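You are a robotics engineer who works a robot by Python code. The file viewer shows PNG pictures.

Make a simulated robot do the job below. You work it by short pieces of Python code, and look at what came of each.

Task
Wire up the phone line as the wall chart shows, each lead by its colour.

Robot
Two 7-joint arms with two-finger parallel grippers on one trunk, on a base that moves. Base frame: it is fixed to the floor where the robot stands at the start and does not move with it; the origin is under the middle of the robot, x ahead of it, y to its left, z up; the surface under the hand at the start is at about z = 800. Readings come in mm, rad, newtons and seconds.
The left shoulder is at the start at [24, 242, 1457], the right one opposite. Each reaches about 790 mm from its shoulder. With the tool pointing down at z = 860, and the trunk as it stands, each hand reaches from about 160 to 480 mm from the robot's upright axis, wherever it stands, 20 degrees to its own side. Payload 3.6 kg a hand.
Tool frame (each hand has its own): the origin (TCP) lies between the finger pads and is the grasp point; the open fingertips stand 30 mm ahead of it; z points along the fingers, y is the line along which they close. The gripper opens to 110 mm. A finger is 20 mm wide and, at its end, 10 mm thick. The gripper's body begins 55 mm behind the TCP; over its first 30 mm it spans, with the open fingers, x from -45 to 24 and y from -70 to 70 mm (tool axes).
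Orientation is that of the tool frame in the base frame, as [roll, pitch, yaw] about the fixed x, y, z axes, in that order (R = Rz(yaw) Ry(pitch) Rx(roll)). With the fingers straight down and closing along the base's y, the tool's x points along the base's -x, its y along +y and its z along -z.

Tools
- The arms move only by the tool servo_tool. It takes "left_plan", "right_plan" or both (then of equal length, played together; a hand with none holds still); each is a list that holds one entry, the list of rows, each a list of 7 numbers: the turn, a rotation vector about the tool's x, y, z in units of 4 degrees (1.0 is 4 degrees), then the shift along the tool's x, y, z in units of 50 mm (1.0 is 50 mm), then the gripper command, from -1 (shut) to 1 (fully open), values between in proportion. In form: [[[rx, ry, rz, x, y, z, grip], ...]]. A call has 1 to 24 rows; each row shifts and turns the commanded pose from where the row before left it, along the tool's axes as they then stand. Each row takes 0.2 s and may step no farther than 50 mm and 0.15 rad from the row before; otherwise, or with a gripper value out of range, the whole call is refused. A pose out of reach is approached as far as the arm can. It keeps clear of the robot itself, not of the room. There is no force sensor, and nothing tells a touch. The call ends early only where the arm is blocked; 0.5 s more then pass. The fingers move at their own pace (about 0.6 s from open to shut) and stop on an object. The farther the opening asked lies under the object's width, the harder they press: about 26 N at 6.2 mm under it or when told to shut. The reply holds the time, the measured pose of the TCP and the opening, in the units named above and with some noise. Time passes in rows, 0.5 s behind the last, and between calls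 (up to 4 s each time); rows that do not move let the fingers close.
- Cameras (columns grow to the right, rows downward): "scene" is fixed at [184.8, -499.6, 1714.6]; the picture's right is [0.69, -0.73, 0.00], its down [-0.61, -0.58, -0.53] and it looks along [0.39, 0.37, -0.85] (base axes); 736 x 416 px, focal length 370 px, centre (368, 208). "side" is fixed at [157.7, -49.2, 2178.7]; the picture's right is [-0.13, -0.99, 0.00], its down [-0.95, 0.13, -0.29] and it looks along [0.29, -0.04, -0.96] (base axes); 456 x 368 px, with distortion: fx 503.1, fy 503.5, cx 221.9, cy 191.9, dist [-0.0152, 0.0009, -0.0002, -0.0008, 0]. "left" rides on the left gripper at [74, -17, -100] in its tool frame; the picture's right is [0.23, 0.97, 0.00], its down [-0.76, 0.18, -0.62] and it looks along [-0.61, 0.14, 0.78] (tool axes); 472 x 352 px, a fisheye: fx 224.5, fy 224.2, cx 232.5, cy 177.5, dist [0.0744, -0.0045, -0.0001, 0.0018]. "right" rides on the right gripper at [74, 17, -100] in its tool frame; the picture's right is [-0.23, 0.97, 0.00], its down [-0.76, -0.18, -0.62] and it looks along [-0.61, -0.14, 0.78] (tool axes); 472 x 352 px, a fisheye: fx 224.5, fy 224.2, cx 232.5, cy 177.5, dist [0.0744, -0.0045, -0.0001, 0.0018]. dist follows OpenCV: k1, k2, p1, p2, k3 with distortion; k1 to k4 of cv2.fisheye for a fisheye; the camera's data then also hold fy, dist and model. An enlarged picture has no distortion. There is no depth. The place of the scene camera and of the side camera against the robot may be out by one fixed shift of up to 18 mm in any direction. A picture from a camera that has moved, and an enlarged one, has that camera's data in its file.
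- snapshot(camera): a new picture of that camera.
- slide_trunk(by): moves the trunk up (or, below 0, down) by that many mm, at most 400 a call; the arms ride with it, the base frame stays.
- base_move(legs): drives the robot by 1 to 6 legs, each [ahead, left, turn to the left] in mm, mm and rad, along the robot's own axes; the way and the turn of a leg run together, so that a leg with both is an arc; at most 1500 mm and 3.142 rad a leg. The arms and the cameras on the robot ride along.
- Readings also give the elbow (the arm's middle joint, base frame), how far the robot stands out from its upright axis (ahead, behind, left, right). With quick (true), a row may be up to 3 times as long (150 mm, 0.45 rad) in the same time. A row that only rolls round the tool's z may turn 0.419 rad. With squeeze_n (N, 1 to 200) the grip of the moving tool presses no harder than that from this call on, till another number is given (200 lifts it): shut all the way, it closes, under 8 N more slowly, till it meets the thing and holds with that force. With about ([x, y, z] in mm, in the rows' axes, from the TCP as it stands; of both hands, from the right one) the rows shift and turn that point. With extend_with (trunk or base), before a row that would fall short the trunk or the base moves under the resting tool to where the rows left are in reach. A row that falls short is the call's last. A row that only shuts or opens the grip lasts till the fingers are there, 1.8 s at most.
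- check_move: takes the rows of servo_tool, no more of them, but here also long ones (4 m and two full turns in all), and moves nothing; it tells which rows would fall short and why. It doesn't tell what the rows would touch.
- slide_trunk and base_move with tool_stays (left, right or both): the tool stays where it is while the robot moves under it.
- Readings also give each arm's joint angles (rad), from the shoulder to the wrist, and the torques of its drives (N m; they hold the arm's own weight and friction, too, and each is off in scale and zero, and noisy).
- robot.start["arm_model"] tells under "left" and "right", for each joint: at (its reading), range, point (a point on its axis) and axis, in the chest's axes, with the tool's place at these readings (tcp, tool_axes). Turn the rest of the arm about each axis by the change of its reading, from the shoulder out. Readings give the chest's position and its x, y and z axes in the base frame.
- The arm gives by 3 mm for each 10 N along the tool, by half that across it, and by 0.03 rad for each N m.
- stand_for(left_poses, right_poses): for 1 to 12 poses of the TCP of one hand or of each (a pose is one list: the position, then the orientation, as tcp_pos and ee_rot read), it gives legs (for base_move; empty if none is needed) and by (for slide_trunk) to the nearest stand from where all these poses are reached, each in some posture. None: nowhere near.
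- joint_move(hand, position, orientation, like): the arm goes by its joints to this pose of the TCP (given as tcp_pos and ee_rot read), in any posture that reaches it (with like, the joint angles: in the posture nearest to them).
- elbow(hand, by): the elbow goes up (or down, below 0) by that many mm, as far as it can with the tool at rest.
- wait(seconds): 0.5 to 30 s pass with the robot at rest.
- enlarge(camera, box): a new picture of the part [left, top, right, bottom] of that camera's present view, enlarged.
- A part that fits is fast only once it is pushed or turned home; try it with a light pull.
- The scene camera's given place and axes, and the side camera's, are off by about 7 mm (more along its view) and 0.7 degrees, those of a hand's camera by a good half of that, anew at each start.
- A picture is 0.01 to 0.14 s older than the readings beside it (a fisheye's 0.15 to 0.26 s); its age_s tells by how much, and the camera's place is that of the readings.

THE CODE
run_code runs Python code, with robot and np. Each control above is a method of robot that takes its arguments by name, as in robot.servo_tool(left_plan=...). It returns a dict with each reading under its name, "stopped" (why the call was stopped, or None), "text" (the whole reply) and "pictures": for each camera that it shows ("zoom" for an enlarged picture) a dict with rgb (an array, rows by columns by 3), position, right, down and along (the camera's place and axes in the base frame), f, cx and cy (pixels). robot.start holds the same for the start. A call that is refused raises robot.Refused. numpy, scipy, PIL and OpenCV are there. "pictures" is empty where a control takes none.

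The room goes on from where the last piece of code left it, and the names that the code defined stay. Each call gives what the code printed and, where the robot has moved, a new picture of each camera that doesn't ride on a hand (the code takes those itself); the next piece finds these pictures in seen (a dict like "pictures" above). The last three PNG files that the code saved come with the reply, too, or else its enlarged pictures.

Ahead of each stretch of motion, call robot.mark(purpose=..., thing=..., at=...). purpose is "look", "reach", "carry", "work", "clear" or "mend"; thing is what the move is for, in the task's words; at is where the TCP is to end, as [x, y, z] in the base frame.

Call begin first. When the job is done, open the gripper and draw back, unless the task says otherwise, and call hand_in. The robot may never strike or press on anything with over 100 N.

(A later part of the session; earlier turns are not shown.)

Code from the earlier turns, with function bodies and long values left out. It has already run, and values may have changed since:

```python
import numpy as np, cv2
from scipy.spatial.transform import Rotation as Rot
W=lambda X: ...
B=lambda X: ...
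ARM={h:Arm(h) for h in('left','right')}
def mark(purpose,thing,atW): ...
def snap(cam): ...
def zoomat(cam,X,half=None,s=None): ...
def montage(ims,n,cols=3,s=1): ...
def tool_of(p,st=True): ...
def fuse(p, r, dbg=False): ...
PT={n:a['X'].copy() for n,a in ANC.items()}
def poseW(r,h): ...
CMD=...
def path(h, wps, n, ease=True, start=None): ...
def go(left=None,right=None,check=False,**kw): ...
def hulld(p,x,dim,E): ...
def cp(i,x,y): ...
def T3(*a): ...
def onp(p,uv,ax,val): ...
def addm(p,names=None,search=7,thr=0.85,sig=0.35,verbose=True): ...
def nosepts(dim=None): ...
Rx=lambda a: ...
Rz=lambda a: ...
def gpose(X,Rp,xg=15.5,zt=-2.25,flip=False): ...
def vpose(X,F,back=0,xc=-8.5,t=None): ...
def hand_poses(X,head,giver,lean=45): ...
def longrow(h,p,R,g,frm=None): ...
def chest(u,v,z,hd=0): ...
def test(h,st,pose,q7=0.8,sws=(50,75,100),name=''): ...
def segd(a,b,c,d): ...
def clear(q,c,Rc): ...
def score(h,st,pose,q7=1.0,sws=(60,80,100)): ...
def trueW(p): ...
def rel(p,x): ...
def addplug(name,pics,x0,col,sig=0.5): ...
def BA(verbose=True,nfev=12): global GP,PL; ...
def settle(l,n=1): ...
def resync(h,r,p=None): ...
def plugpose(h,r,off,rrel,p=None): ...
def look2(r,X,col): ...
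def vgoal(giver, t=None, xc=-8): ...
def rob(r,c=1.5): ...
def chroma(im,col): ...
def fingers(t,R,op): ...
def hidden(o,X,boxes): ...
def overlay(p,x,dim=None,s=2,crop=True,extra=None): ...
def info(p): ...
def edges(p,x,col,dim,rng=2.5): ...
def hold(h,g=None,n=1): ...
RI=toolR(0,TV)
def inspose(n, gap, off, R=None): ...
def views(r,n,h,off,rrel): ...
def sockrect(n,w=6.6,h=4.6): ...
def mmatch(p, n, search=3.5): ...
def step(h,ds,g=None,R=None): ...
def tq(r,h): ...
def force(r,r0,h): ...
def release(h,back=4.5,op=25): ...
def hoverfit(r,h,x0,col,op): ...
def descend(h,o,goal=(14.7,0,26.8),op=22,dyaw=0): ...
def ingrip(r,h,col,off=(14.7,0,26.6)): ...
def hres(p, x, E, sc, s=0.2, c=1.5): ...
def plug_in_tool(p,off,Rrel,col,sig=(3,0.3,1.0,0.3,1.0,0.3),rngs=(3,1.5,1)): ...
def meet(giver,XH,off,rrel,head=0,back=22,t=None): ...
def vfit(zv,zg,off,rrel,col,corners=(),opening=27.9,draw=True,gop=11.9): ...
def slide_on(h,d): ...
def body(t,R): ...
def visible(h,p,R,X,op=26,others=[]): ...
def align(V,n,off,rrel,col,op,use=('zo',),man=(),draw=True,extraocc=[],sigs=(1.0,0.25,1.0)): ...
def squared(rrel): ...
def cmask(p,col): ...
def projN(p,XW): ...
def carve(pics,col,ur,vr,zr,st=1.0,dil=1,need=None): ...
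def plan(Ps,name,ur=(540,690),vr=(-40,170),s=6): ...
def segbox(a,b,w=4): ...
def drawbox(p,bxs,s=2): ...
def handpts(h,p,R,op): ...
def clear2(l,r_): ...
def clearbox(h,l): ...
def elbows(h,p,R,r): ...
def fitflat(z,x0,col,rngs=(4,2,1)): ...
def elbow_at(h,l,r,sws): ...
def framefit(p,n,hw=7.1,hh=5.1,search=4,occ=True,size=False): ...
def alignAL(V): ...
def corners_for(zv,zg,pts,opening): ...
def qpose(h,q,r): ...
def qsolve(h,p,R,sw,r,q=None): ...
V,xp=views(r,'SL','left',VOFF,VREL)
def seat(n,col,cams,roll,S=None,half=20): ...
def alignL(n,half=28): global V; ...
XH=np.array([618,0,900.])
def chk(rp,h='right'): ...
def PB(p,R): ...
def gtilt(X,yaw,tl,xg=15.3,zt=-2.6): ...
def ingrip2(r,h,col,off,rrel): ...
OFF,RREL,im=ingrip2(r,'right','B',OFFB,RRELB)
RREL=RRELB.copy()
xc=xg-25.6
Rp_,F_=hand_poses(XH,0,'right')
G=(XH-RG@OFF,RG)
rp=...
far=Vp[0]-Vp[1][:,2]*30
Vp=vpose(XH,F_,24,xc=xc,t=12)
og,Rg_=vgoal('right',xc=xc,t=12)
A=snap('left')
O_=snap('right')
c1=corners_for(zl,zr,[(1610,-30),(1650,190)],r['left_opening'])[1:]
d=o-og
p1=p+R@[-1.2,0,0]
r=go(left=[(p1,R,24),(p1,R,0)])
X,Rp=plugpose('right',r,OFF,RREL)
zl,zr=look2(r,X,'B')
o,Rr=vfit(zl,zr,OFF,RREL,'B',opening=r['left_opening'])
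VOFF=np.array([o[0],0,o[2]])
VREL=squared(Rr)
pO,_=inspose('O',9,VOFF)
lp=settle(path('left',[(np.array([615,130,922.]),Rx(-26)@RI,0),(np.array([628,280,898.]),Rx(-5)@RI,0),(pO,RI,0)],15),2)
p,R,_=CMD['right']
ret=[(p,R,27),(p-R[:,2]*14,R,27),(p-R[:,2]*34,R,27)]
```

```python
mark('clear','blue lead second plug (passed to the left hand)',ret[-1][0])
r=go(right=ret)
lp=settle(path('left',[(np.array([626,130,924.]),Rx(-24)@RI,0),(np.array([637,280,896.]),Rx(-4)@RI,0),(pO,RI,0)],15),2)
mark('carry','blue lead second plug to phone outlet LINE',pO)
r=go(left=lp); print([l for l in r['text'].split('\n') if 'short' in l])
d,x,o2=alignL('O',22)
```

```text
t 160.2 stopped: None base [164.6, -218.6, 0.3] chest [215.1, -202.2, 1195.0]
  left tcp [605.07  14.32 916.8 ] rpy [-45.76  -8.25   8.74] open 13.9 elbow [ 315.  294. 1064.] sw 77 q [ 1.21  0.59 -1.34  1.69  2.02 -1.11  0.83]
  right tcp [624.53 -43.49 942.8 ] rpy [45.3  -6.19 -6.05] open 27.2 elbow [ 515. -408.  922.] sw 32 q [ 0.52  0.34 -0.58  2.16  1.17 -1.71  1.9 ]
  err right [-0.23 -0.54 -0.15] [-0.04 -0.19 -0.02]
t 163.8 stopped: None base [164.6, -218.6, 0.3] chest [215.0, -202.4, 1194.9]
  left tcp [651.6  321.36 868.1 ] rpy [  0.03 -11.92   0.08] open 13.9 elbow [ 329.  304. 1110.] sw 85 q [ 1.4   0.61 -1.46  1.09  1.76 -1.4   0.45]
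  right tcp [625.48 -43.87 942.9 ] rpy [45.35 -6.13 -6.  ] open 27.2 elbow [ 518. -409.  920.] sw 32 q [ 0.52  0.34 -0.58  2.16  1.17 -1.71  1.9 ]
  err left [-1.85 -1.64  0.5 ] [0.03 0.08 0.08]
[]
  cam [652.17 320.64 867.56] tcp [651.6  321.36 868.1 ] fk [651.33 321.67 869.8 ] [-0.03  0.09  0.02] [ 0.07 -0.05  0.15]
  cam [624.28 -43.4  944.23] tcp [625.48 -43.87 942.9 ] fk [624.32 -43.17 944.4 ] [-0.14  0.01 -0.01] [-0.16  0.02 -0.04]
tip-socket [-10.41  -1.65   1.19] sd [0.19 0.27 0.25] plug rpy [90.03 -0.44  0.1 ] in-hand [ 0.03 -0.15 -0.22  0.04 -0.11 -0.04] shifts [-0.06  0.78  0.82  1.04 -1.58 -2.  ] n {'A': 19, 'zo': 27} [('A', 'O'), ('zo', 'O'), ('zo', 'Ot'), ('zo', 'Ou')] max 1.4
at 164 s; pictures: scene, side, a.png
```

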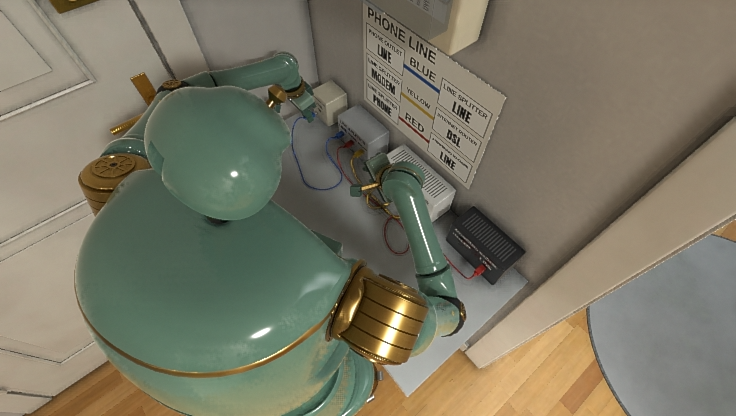

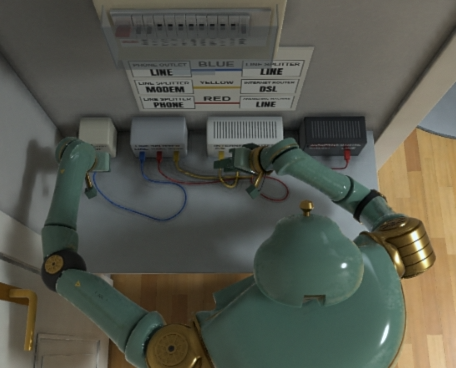

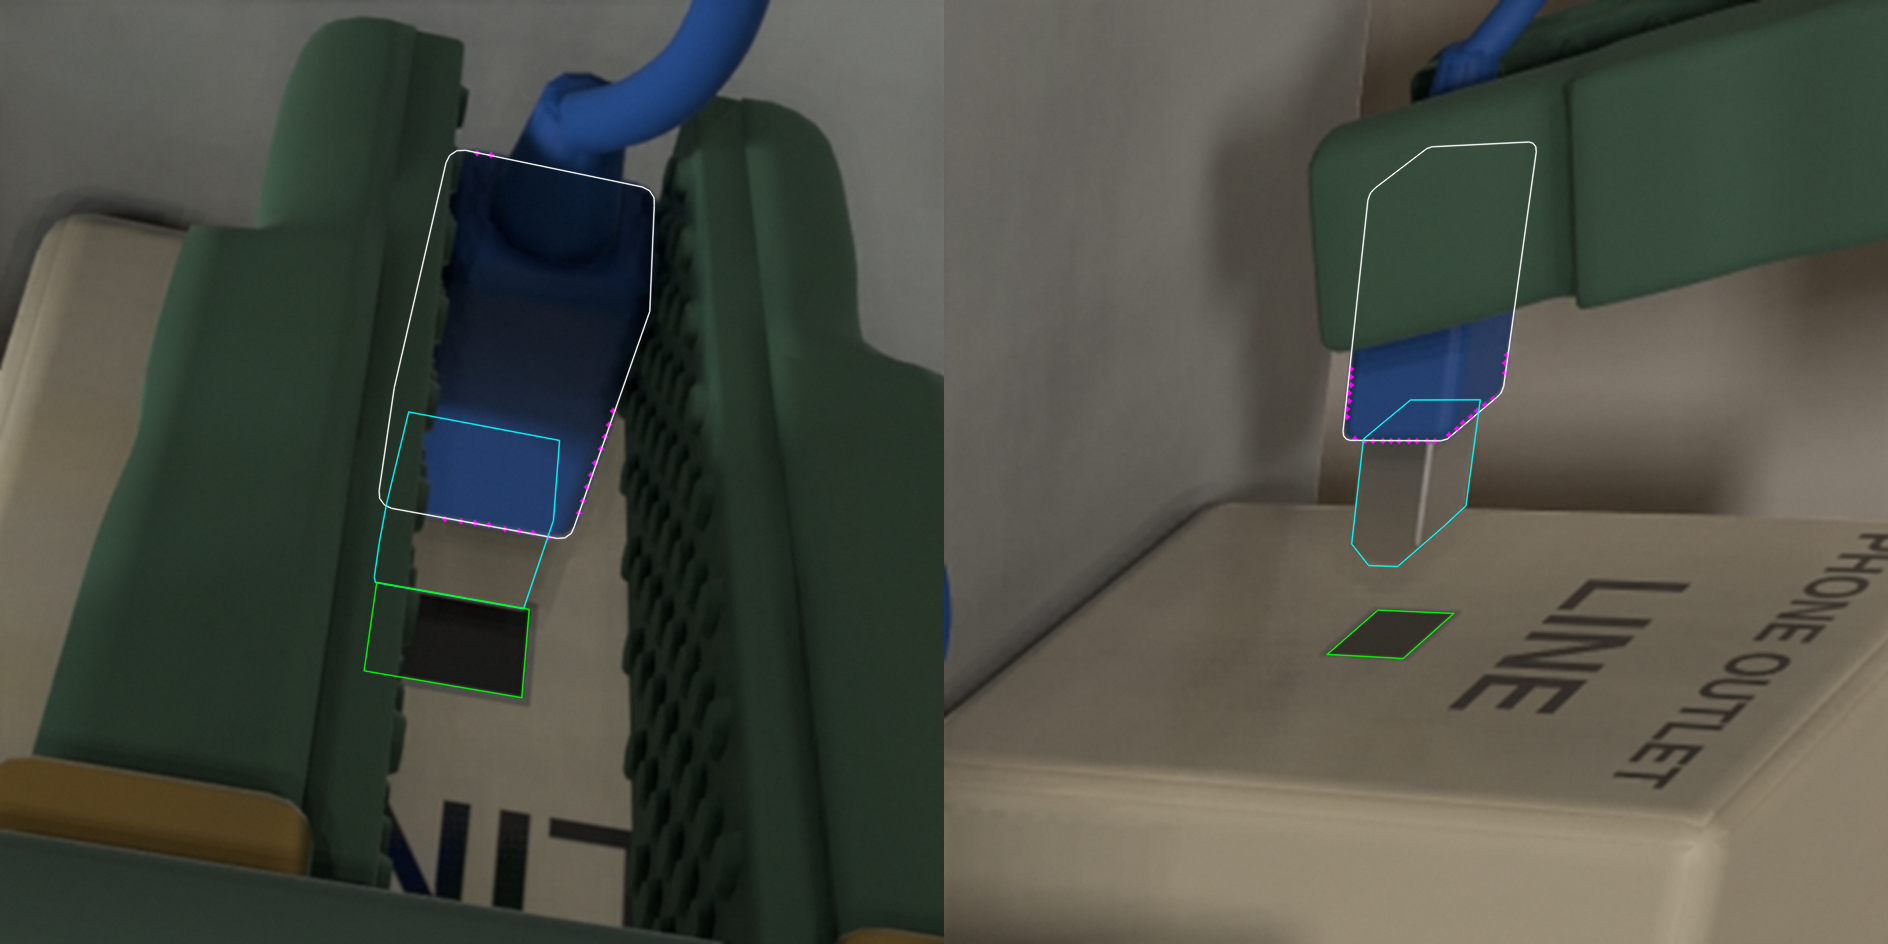

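```python
VOFF=o2.copy()
r=go(left=step('left',[(4,1.7,-1.1),(8.8,1.7,-1.1),(8.8,1.7,-1.1),(8.8,1.7,-1.1)]))
d,x,o2=alignL('O',22)
```

```text
t 164.8 stopped: None base [164.6, -218.6, 0.3] chest [215.1, -202.2, 1194.9]
  left tcp [660.93 323.24 866.8 ] rpy [  0.03 -11.92   0.19] open 13.9 elbow [ 338.  299. 1107.] sw 85 q [ 1.4   0.57 -1.45  1.02  1.77 -1.4   0.42]
  right tcp [625.57 -43.76 942.8 ] rpy [45.35 -6.13 -6.  ] open 27.2 elbow [ 518. -409.  920.] sw 32 q [ 0.52  0.34 -0.58  2.16  1.17 -1.71  1.9 ]
  err left [-1.32 -1.47  0.3 ] [0.03 0.08 0.2 ]
  cam [660.17 322.38 867.8 ] tcp [660.93 323.24 866.8 ] fk [660.18 322.45 867.94] [ 0.01 -0.    0.13] [-0.07 -0.08  0.13]
  cam [624.25 -43.31 944.1 ] tcp [625.57 -43.76 942.8 ] fk [624.38 -42.98 944.37] [-0.13  0.01 -0.01] [-0.16  0.01 -0.04]
mmatch failed 0.6199245186670412
tip-socket [-2.22 -0.96 -0.36] sd [0.29 0.61 0.37] plug rpy [89.98 -0.35  0.12] in-hand [-0.06  0.03  0.07  0.03 -0.1  -0.06] shifts [ 0.09 -0.29 -0.85  1.16 -1.45 -1.86] n {'A': 19, 'zo': 25} [('A', 'Su1'), ('zo', 'Ot'), ('zo', 'Ou')] max 1.3
at 165 s; pictures: scene, side, a.png
```

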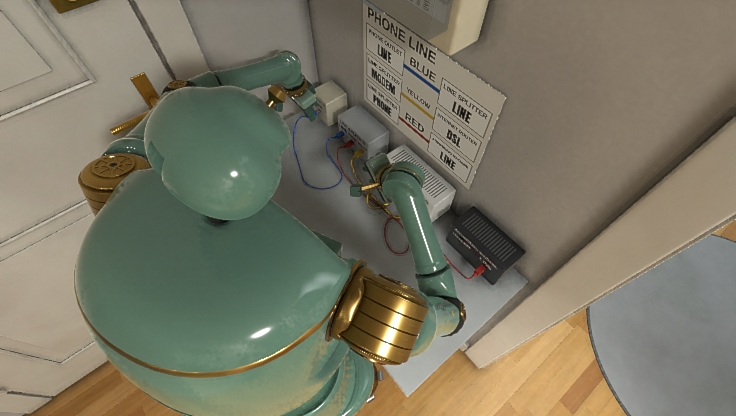

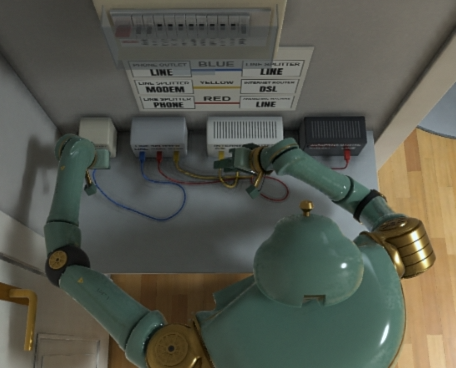

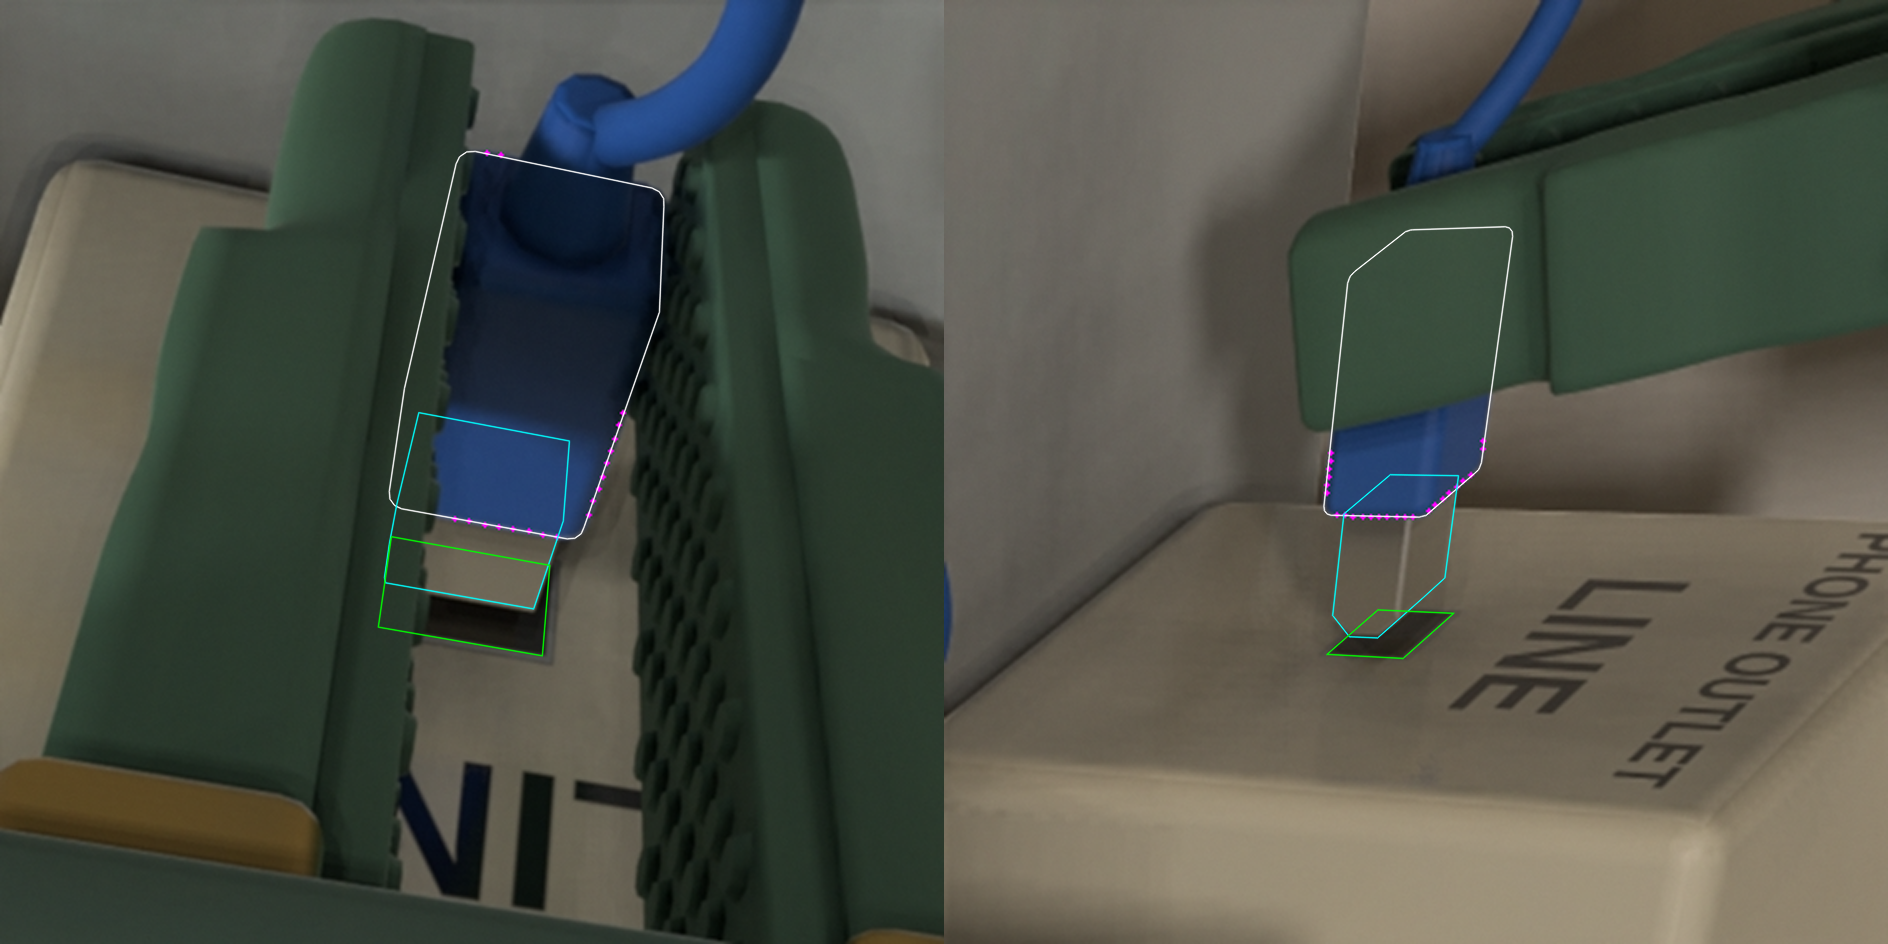

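```python
r0=r
mark('work','blue lead plug into phone outlet LINE',CMD['left'][0]+[15.6,1.0,0.3])
r=go(left=step('left',[(1.0,1.05,0.3),(2.8,1.05,0.3),(6,1.05,0.3),(9,1.05,0.3),(9,1.05,0.3)]))
d,x,o2=alignL('O',22); print(force(r,r0,'left'))
```

```text
t 166.1 stopped: None base [164.5, -218.6, 0.3] chest [215.0, -202.3, 1194.9]
  left tcp [667.67 324.15 866.9 ] rpy [  0.03 -11.46  -0.04] open 13.9 elbow [ 349.  290. 1107.] sw 84 q [ 1.41  0.53 -1.44  0.95  1.78 -1.42  0.39]
  right tcp [625.47 -43.77 942.8 ] rpy [45.35 -6.13 -6.  ] open 27.2 elbow [ 518. -409.  920.] sw 32 q [ 0.52  0.34 -0.58  2.16  1.17 -1.71  1.9 ]
  err left [-3.58 -1.6   0.1 ] [ 0.03  0.54 -0.03]
  cam [667.71 323.75 867.37] tcp [667.67 324.15 866.9 ] fk [668.09 324.58 869.38] [0.11 0.07 0.08] [ 0.09 -0.09  0.12]
  cam [624.17 -43.31 944.13] tcp [625.47 -43.77 942.8 ] fk [624.26 -43.03 944.41] [-0.13  0.02 -0.01] [-0.16  0.02 -0.04]
mmatch failed 0.299848230502176
tip-socket [4.65 0.43 0.22] sd [0.33 0.63 0.4 ] plug rpy [89.89  0.12 -0.05] in-hand [ 0.11  0.02 -0.02  0.04 -0.02 -0.07] shifts [-0.25 -0.11  0.42  0.79 -1.28 -1.59] n {'A': 19, 'zo': 24} [('A', 'Su1'), ('zo', 'Ot')] max 1.1
[4.72 2.48 0.16]
at 166 s; pictures: scene, side, a.png
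```

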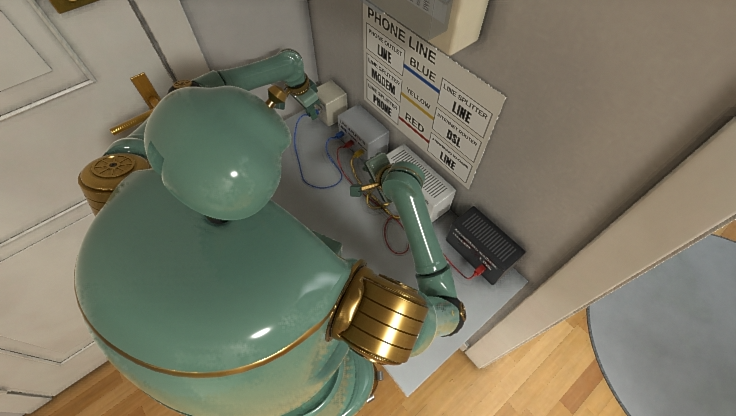

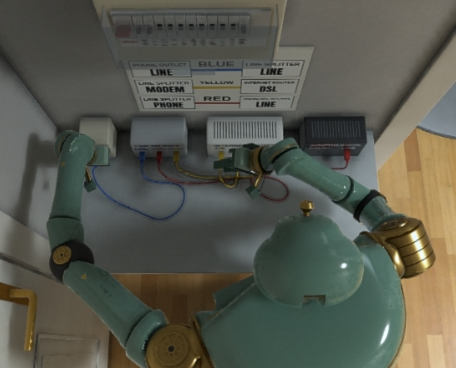

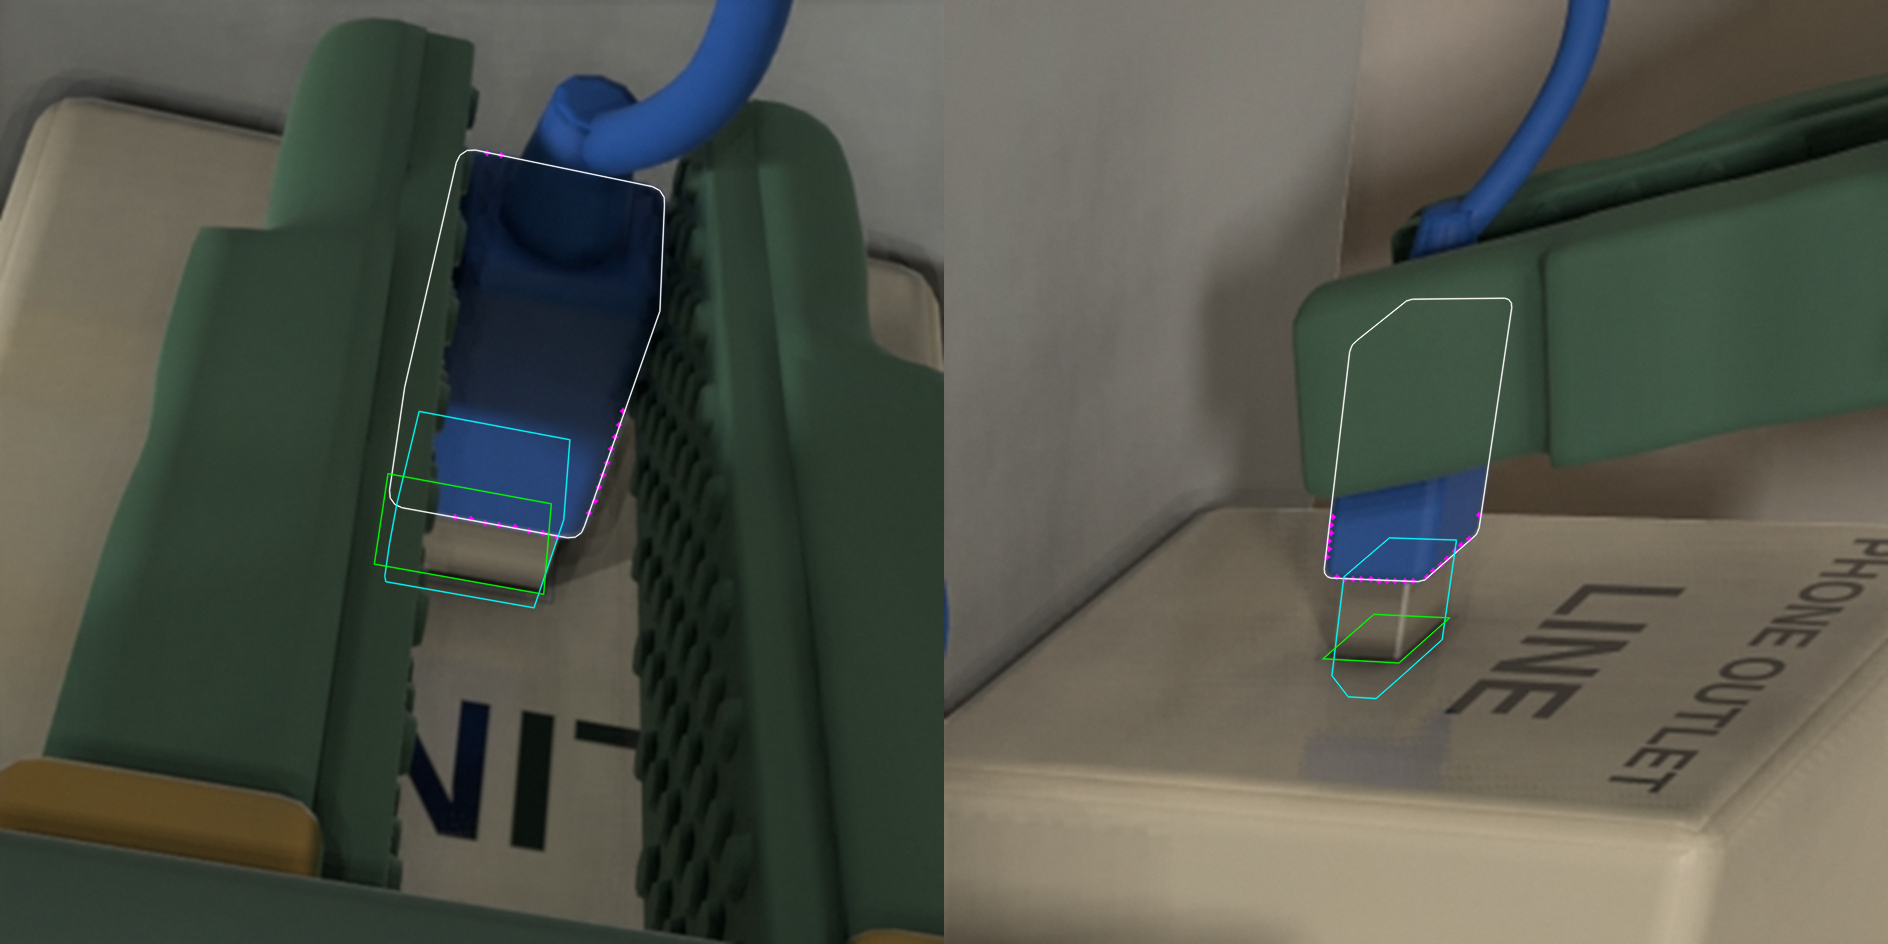

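```python
r=go(left=step('left',[(4,-0.2,0),(8,-0.3,0),(12,-0.3,0),(16.5,-0.3,0),(16.5,-0.3,0),(16.5,-0.3,0)]))
d,x,o2=alignL('O',22); print(force(r,r0,'left'))
zp0=zoomat('right',B(PT['O']-[5,0,0]),half=10,s=V['O'])
montage([zp0,zoomat('right',B(PT['SP']-[8,0,0]),half=30,s=V['O'])],'a.png',2,2)
```

```text
t 167.4 stopped: None base [164.3, -218.6, 0.3] chest [211.8, -202.9, 1194.6]
  left tcp [675.75 323.33 867.4 ] rpy [ -0.02 -10.66  -0.15] open 13.9 elbow [ 362.  273. 1109.] sw 83 q [ 1.41  0.46 -1.43  0.83  1.79 -1.44  0.34]
  right tcp [621.34 -44.53 944.2 ] rpy [45.47 -6.19 -6.  ] open 27.2 elbow [ 515. -408.  920.] sw 32 q [ 0.52  0.34 -0.58  2.16  1.17 -1.71  1.9 ]
  err left [-12.    -2.12   0.6 ] [-0.02  1.34 -0.16]
  cam [675.64 324.36 868.47] tcp [675.75 323.33 867.4 ] fk [675.84 324.41 869.26] [-0.07  0.    0.02] [0.03 0.02 0.06]
  cam [621.81 -44.57 943.33] tcp [621.34 -44.53 944.2 ] fk [621.57 -43.71 944.85] [ 0.17  0.02 -0.03] [ 0.01 -0.08  0.07]
mmatch failed -1.0
tip-socket [13.9   0.94 -0.37] sd [0.58 1.25 0.61] plug rpy [89.98  0.93 -0.16] in-hand [-0.15  0.03  0.18  0.07 -0.1  -0.03] shifts [ 1.13 -0.21 -0.53  0.14  0.02  1.46] n {'A': 19, 'zo': 30} [('zo', 'Ot')] max 1.0
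[29.91  7.49 -0.99]
at 167 s; pictures: scene, side, a.png
```

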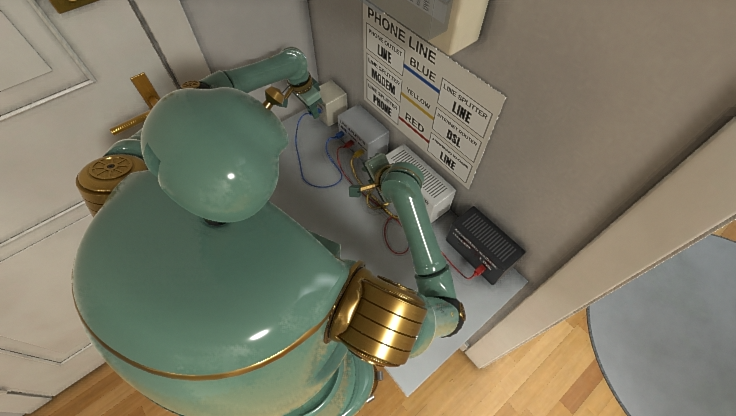

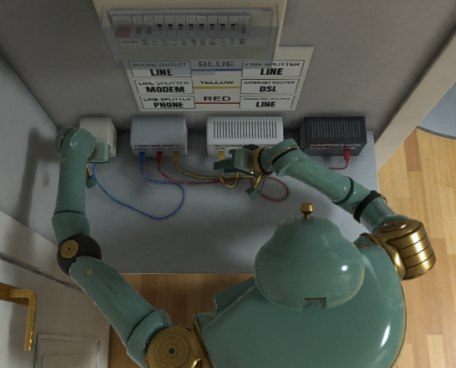

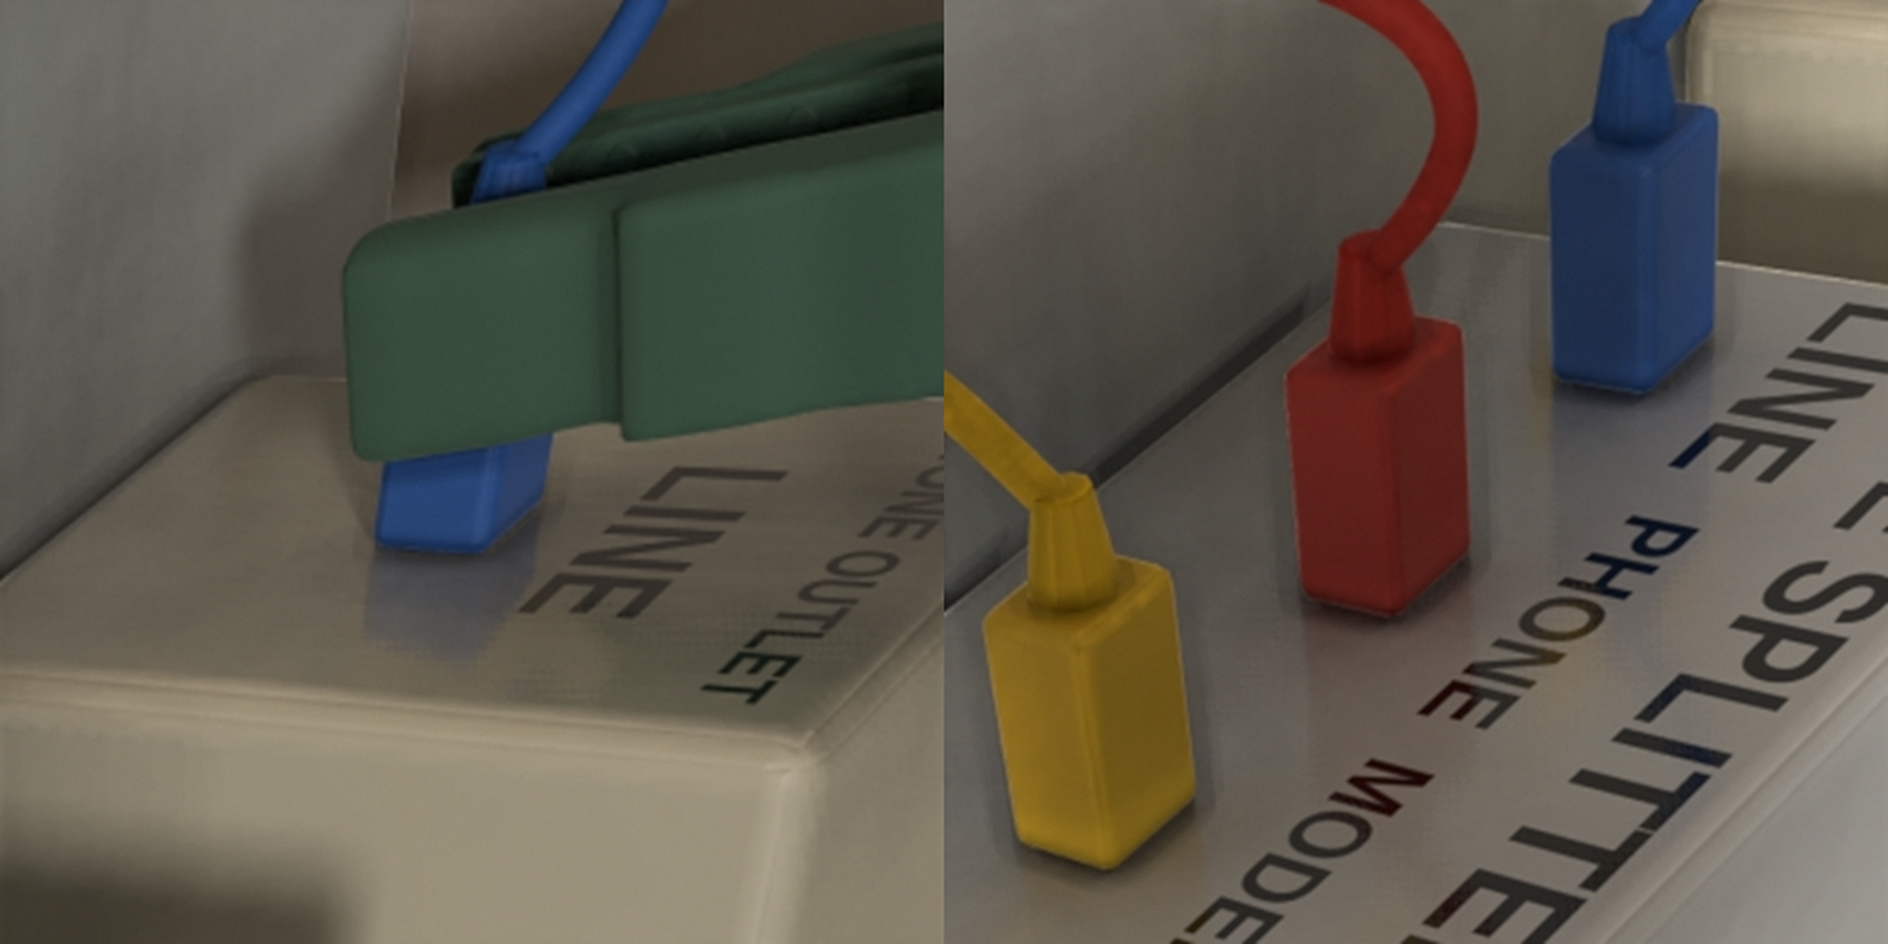

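```python
import inspect
s0=snap('right'); za=zoomat('right',B(PT['O']-[5,0,0]),half=10,s=s0)
mark('work','blue lead plug in outlet LINE',CMD['left'][0]+[-13,0,0])
r_prev=r
r=go(left=step('left',[(-5,0,0),(-10,0,0),(-12.5,0,0),(-12.5,0,0)]))
print(force(r,r_prev,'left'))
s1=snap('right'); zb=zoomat('right',B(PT['O']-[5,0,0]),half=10,s=s1)
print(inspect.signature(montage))
from PIL import Image
a=np.hstack([cv2.resize(za['rgb'],(800,800)),cv2.resize(zb['rgb'],(800,800))]); Image.fromarray(a).save('/tmp/o.png')
```

```text
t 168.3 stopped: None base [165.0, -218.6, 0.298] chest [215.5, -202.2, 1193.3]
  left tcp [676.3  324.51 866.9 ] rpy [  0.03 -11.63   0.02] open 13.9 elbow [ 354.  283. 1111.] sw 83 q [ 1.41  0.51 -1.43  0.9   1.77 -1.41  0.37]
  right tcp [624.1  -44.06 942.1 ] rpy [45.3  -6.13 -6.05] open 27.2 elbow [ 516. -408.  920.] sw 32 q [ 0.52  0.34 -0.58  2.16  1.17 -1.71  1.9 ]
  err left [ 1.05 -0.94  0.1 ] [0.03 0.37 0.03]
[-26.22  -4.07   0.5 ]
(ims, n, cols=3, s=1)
at 168 s; pictures: scene, side, o.png
```

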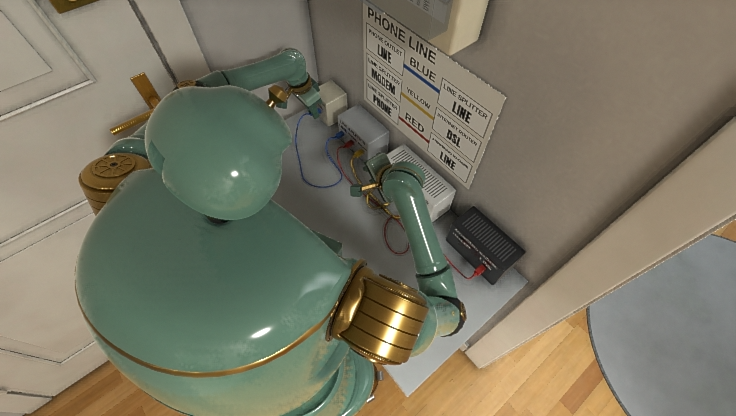

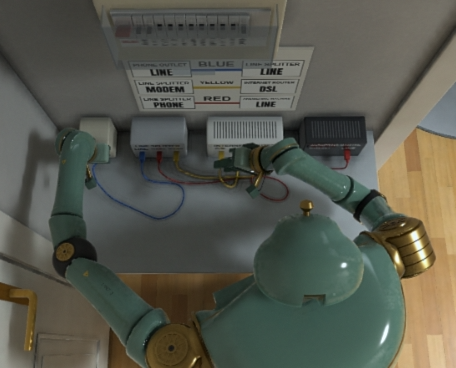

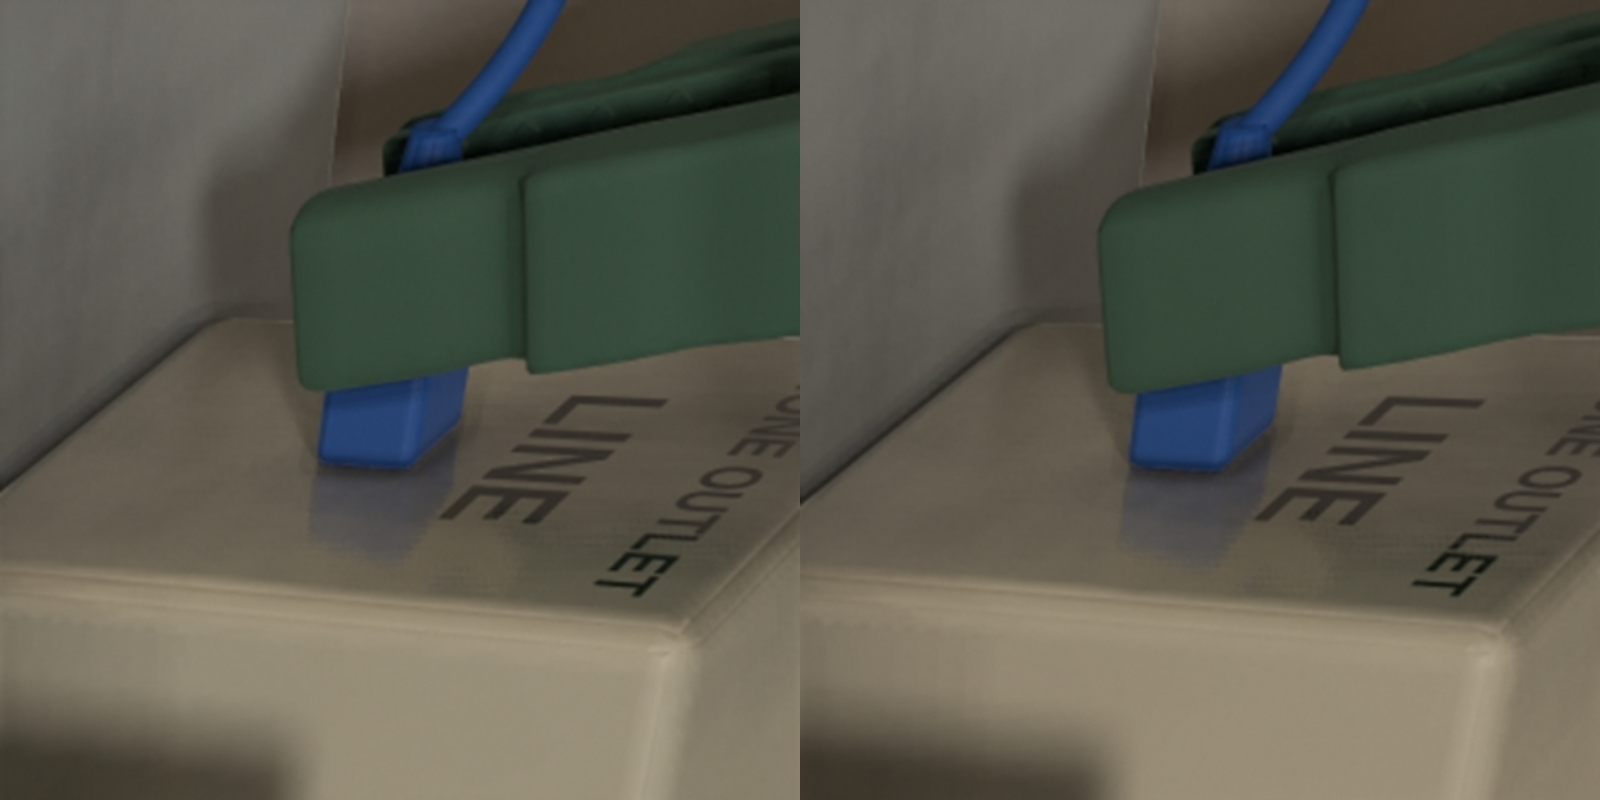

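```python
print('press',poseW(r_prev,'left')[0], np.degrees(cv2.Rodrigues(poseW(r_prev,'left')[1]@RI.T)[0].ravel()))
def fkW(r,h):
    Rc=np.array(r['chest axes']).T; x,Rq=ARM[h].fk(np.array(r[h+'_joint angles'])); return W(np.array(r['chest position'])+Rc@x)
print('fk press',fkW(r_prev,'left'),'fk now',fkW(r,'left'))
T=[]
for i in range(4):
    p=snap('left'); t0,R0_=tool_of(p,False); T.append(W(t0))
print(np.array(T), CMD['left'][0])
print(tq(r,'left'),tq(r_prev,'left'))
```

```text
press [675.75 323.33 867.4 ] [-0.02  1.34 -0.16]
fk press [675.84 324.41 869.26] fk now [675.23 324.8  867.52]
[[676.56 322.8  866.77]
 [676.56 322.8  866.77]
 [676.56 322.8  866.77]
 [676.56 322.8  866.77]] [675.25 325.45 866.8 ]
[19.67  0.18  6.38 -0.11 -0.3   0.23 -0.14] [28.27 -5.45  9.44  0.83 -0.88  3.98 -0.02]
at 168 s; pictures: none, as the robot has not moved
```

```python
mark('work','blue lead plug in outlet LINE',CMD['left'][0]+[-2,0,0])
r=go(left=step('left',[(-2,0,0)]))
print(force(r,r_prev,'left'), fkW(r,'left'), W(tool_of(snap('left'),False)[0]), CMD['left'][0])
s1=snap('right'); zc=zoomat('right',B(PT['O']-[5,0,0]),half=10,s=s1)
a=np.hstack([cv2.resize(zb['rgb'],(800,800)),cv2.resize(zc['rgb'],(800,800))]); Image.fromarray(a).save('/tmp/o.png')
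```

```text
t 168.7 stopped: None base [164.8, -218.6, 0.298] chest [216.0, -202.2, 1193.3]
  left tcp [676.09 324.59 866.7 ] rpy [  0.03 -12.09   0.02] open 13.9 elbow [ 352.  284. 1106.] sw 83 q [ 1.41  0.51 -1.43  0.91  1.77 -1.41  0.37]
  right tcp [624.27 -43.83 941.8 ] rpy [45.3  -6.13 -6.05] open 27.2 elbow [ 516. -408.  920.] sw 32 q [ 0.52  0.34 -0.58  2.16  1.17 -1.71  1.9 ]
  err left [ 2.83 -0.87 -0.1 ] [ 0.03 -0.09  0.03]
[-33.69  -5.23   1.84] [675.53 323.96 867.48] [675.49 323.28 866.54] [673.25 325.45 866.8 ]
at 169 s; pictures: scene, side, o.png
```

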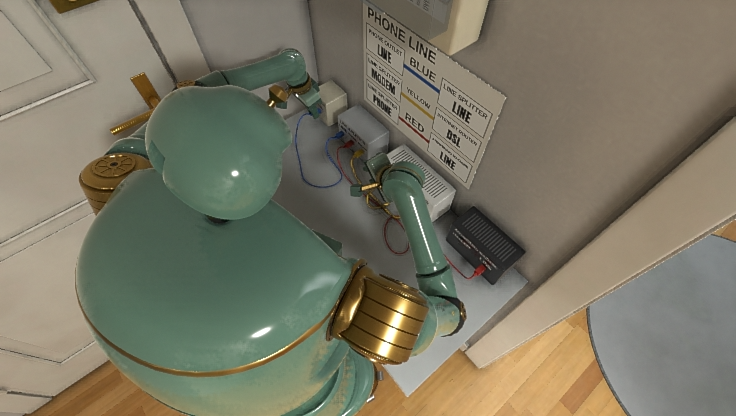

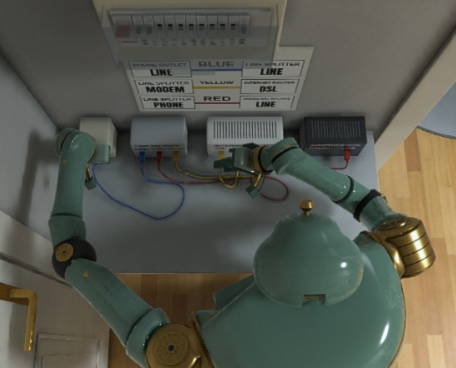

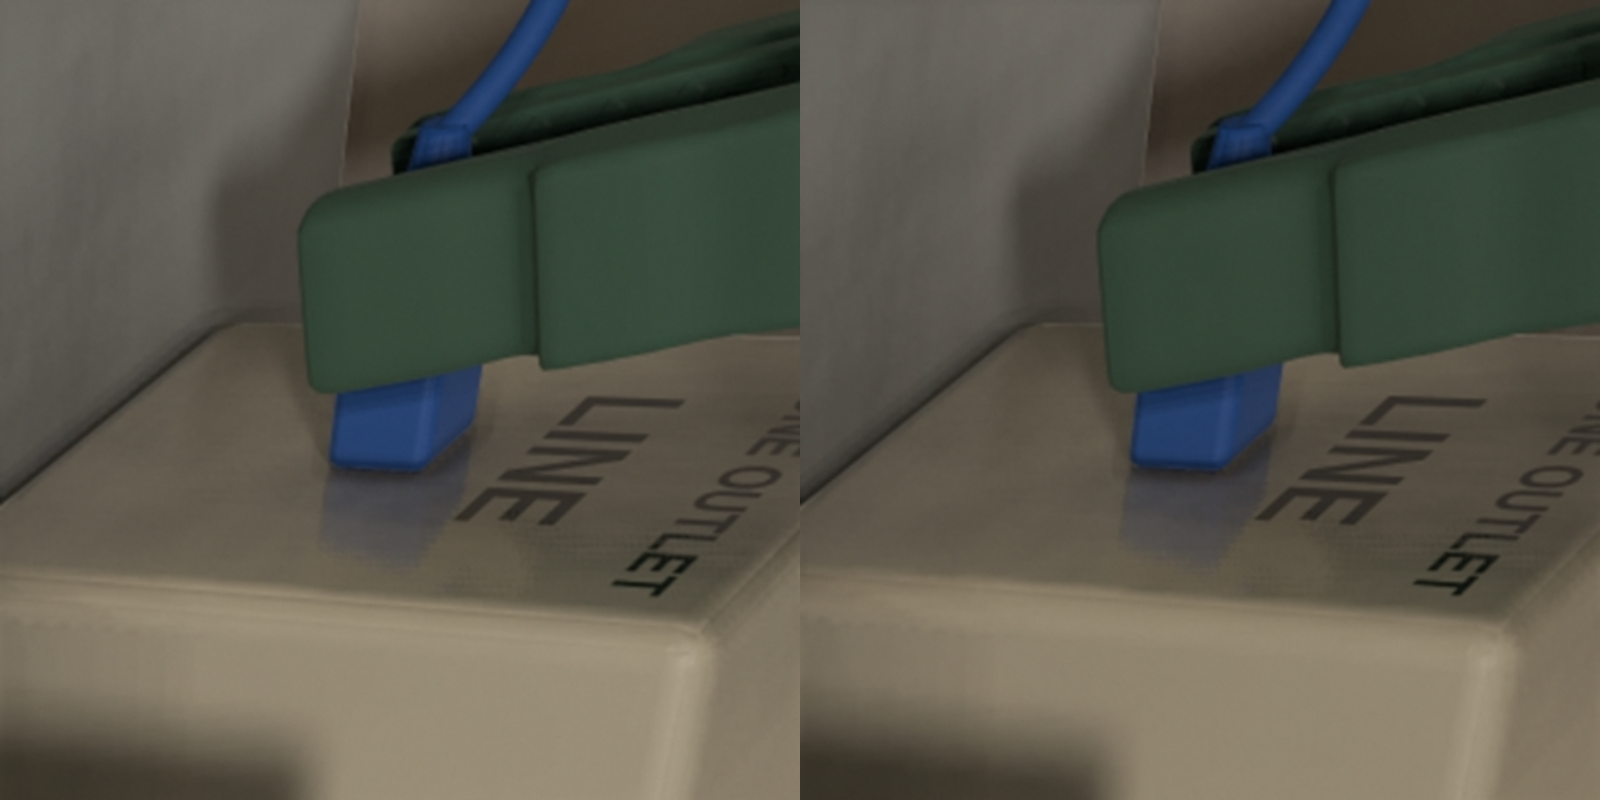

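```python
l=release('left',back=4.0,op=26)
p,Rr,g=l[-1]; up=p-34*RI[:,2]
l=l+path('left',[(up,RI,26)],3,start=l[-1])
mark('clear','blue lead plug in outlet LINE',up)
r=go(left=l)
SS={c:snap(c) for c in('left','right','side','scene')}
zc=zoomat('right',B(PT['O']-[5,0,0]),half=10,s=SS['right']); zd=zoomat('left',B(PT['O']-[5,0,0]),half=26,s=SS['left'])
a=np.hstack([cv2.resize(zc['rgb'],(800,800)),cv2.resize(zd['rgb'],(800,800))]); Image.fromarray(a).save('/tmp/o.png')
Image.fromarray(np.hstack([cv2.resize(SS[c]['rgb'],None,fx=2,fy=2) for c in('left','right')])).save('/tmp/o2.png')
```

```text
t 170.6 stopped: None base [164.6, -218.6, 0.3] chest [215.1, -202.2, 1193.3]
  left tcp [668.44 323.65 900.5 ] rpy [ -0.09 -11.97   0.02] open 26.2 elbow [ 341.  299. 1125.] sw 83 q [ 1.45  0.56 -1.42  1.01  1.81 -1.49  0.44]
  right tcp [624.61 -43.38 942.2 ] rpy [45.24 -6.07 -6.  ] open 27.2 elbow [ 516. -408.  920.] sw 32 q [ 0.52  0.34 -0.58  2.16  1.17 -1.71  1.9 ]
  err left [-1.74 -1.8   0.45] [-0.09  0.03 -0.  ]
at 171 s; pictures: scene, side, o.png, o2.png
```

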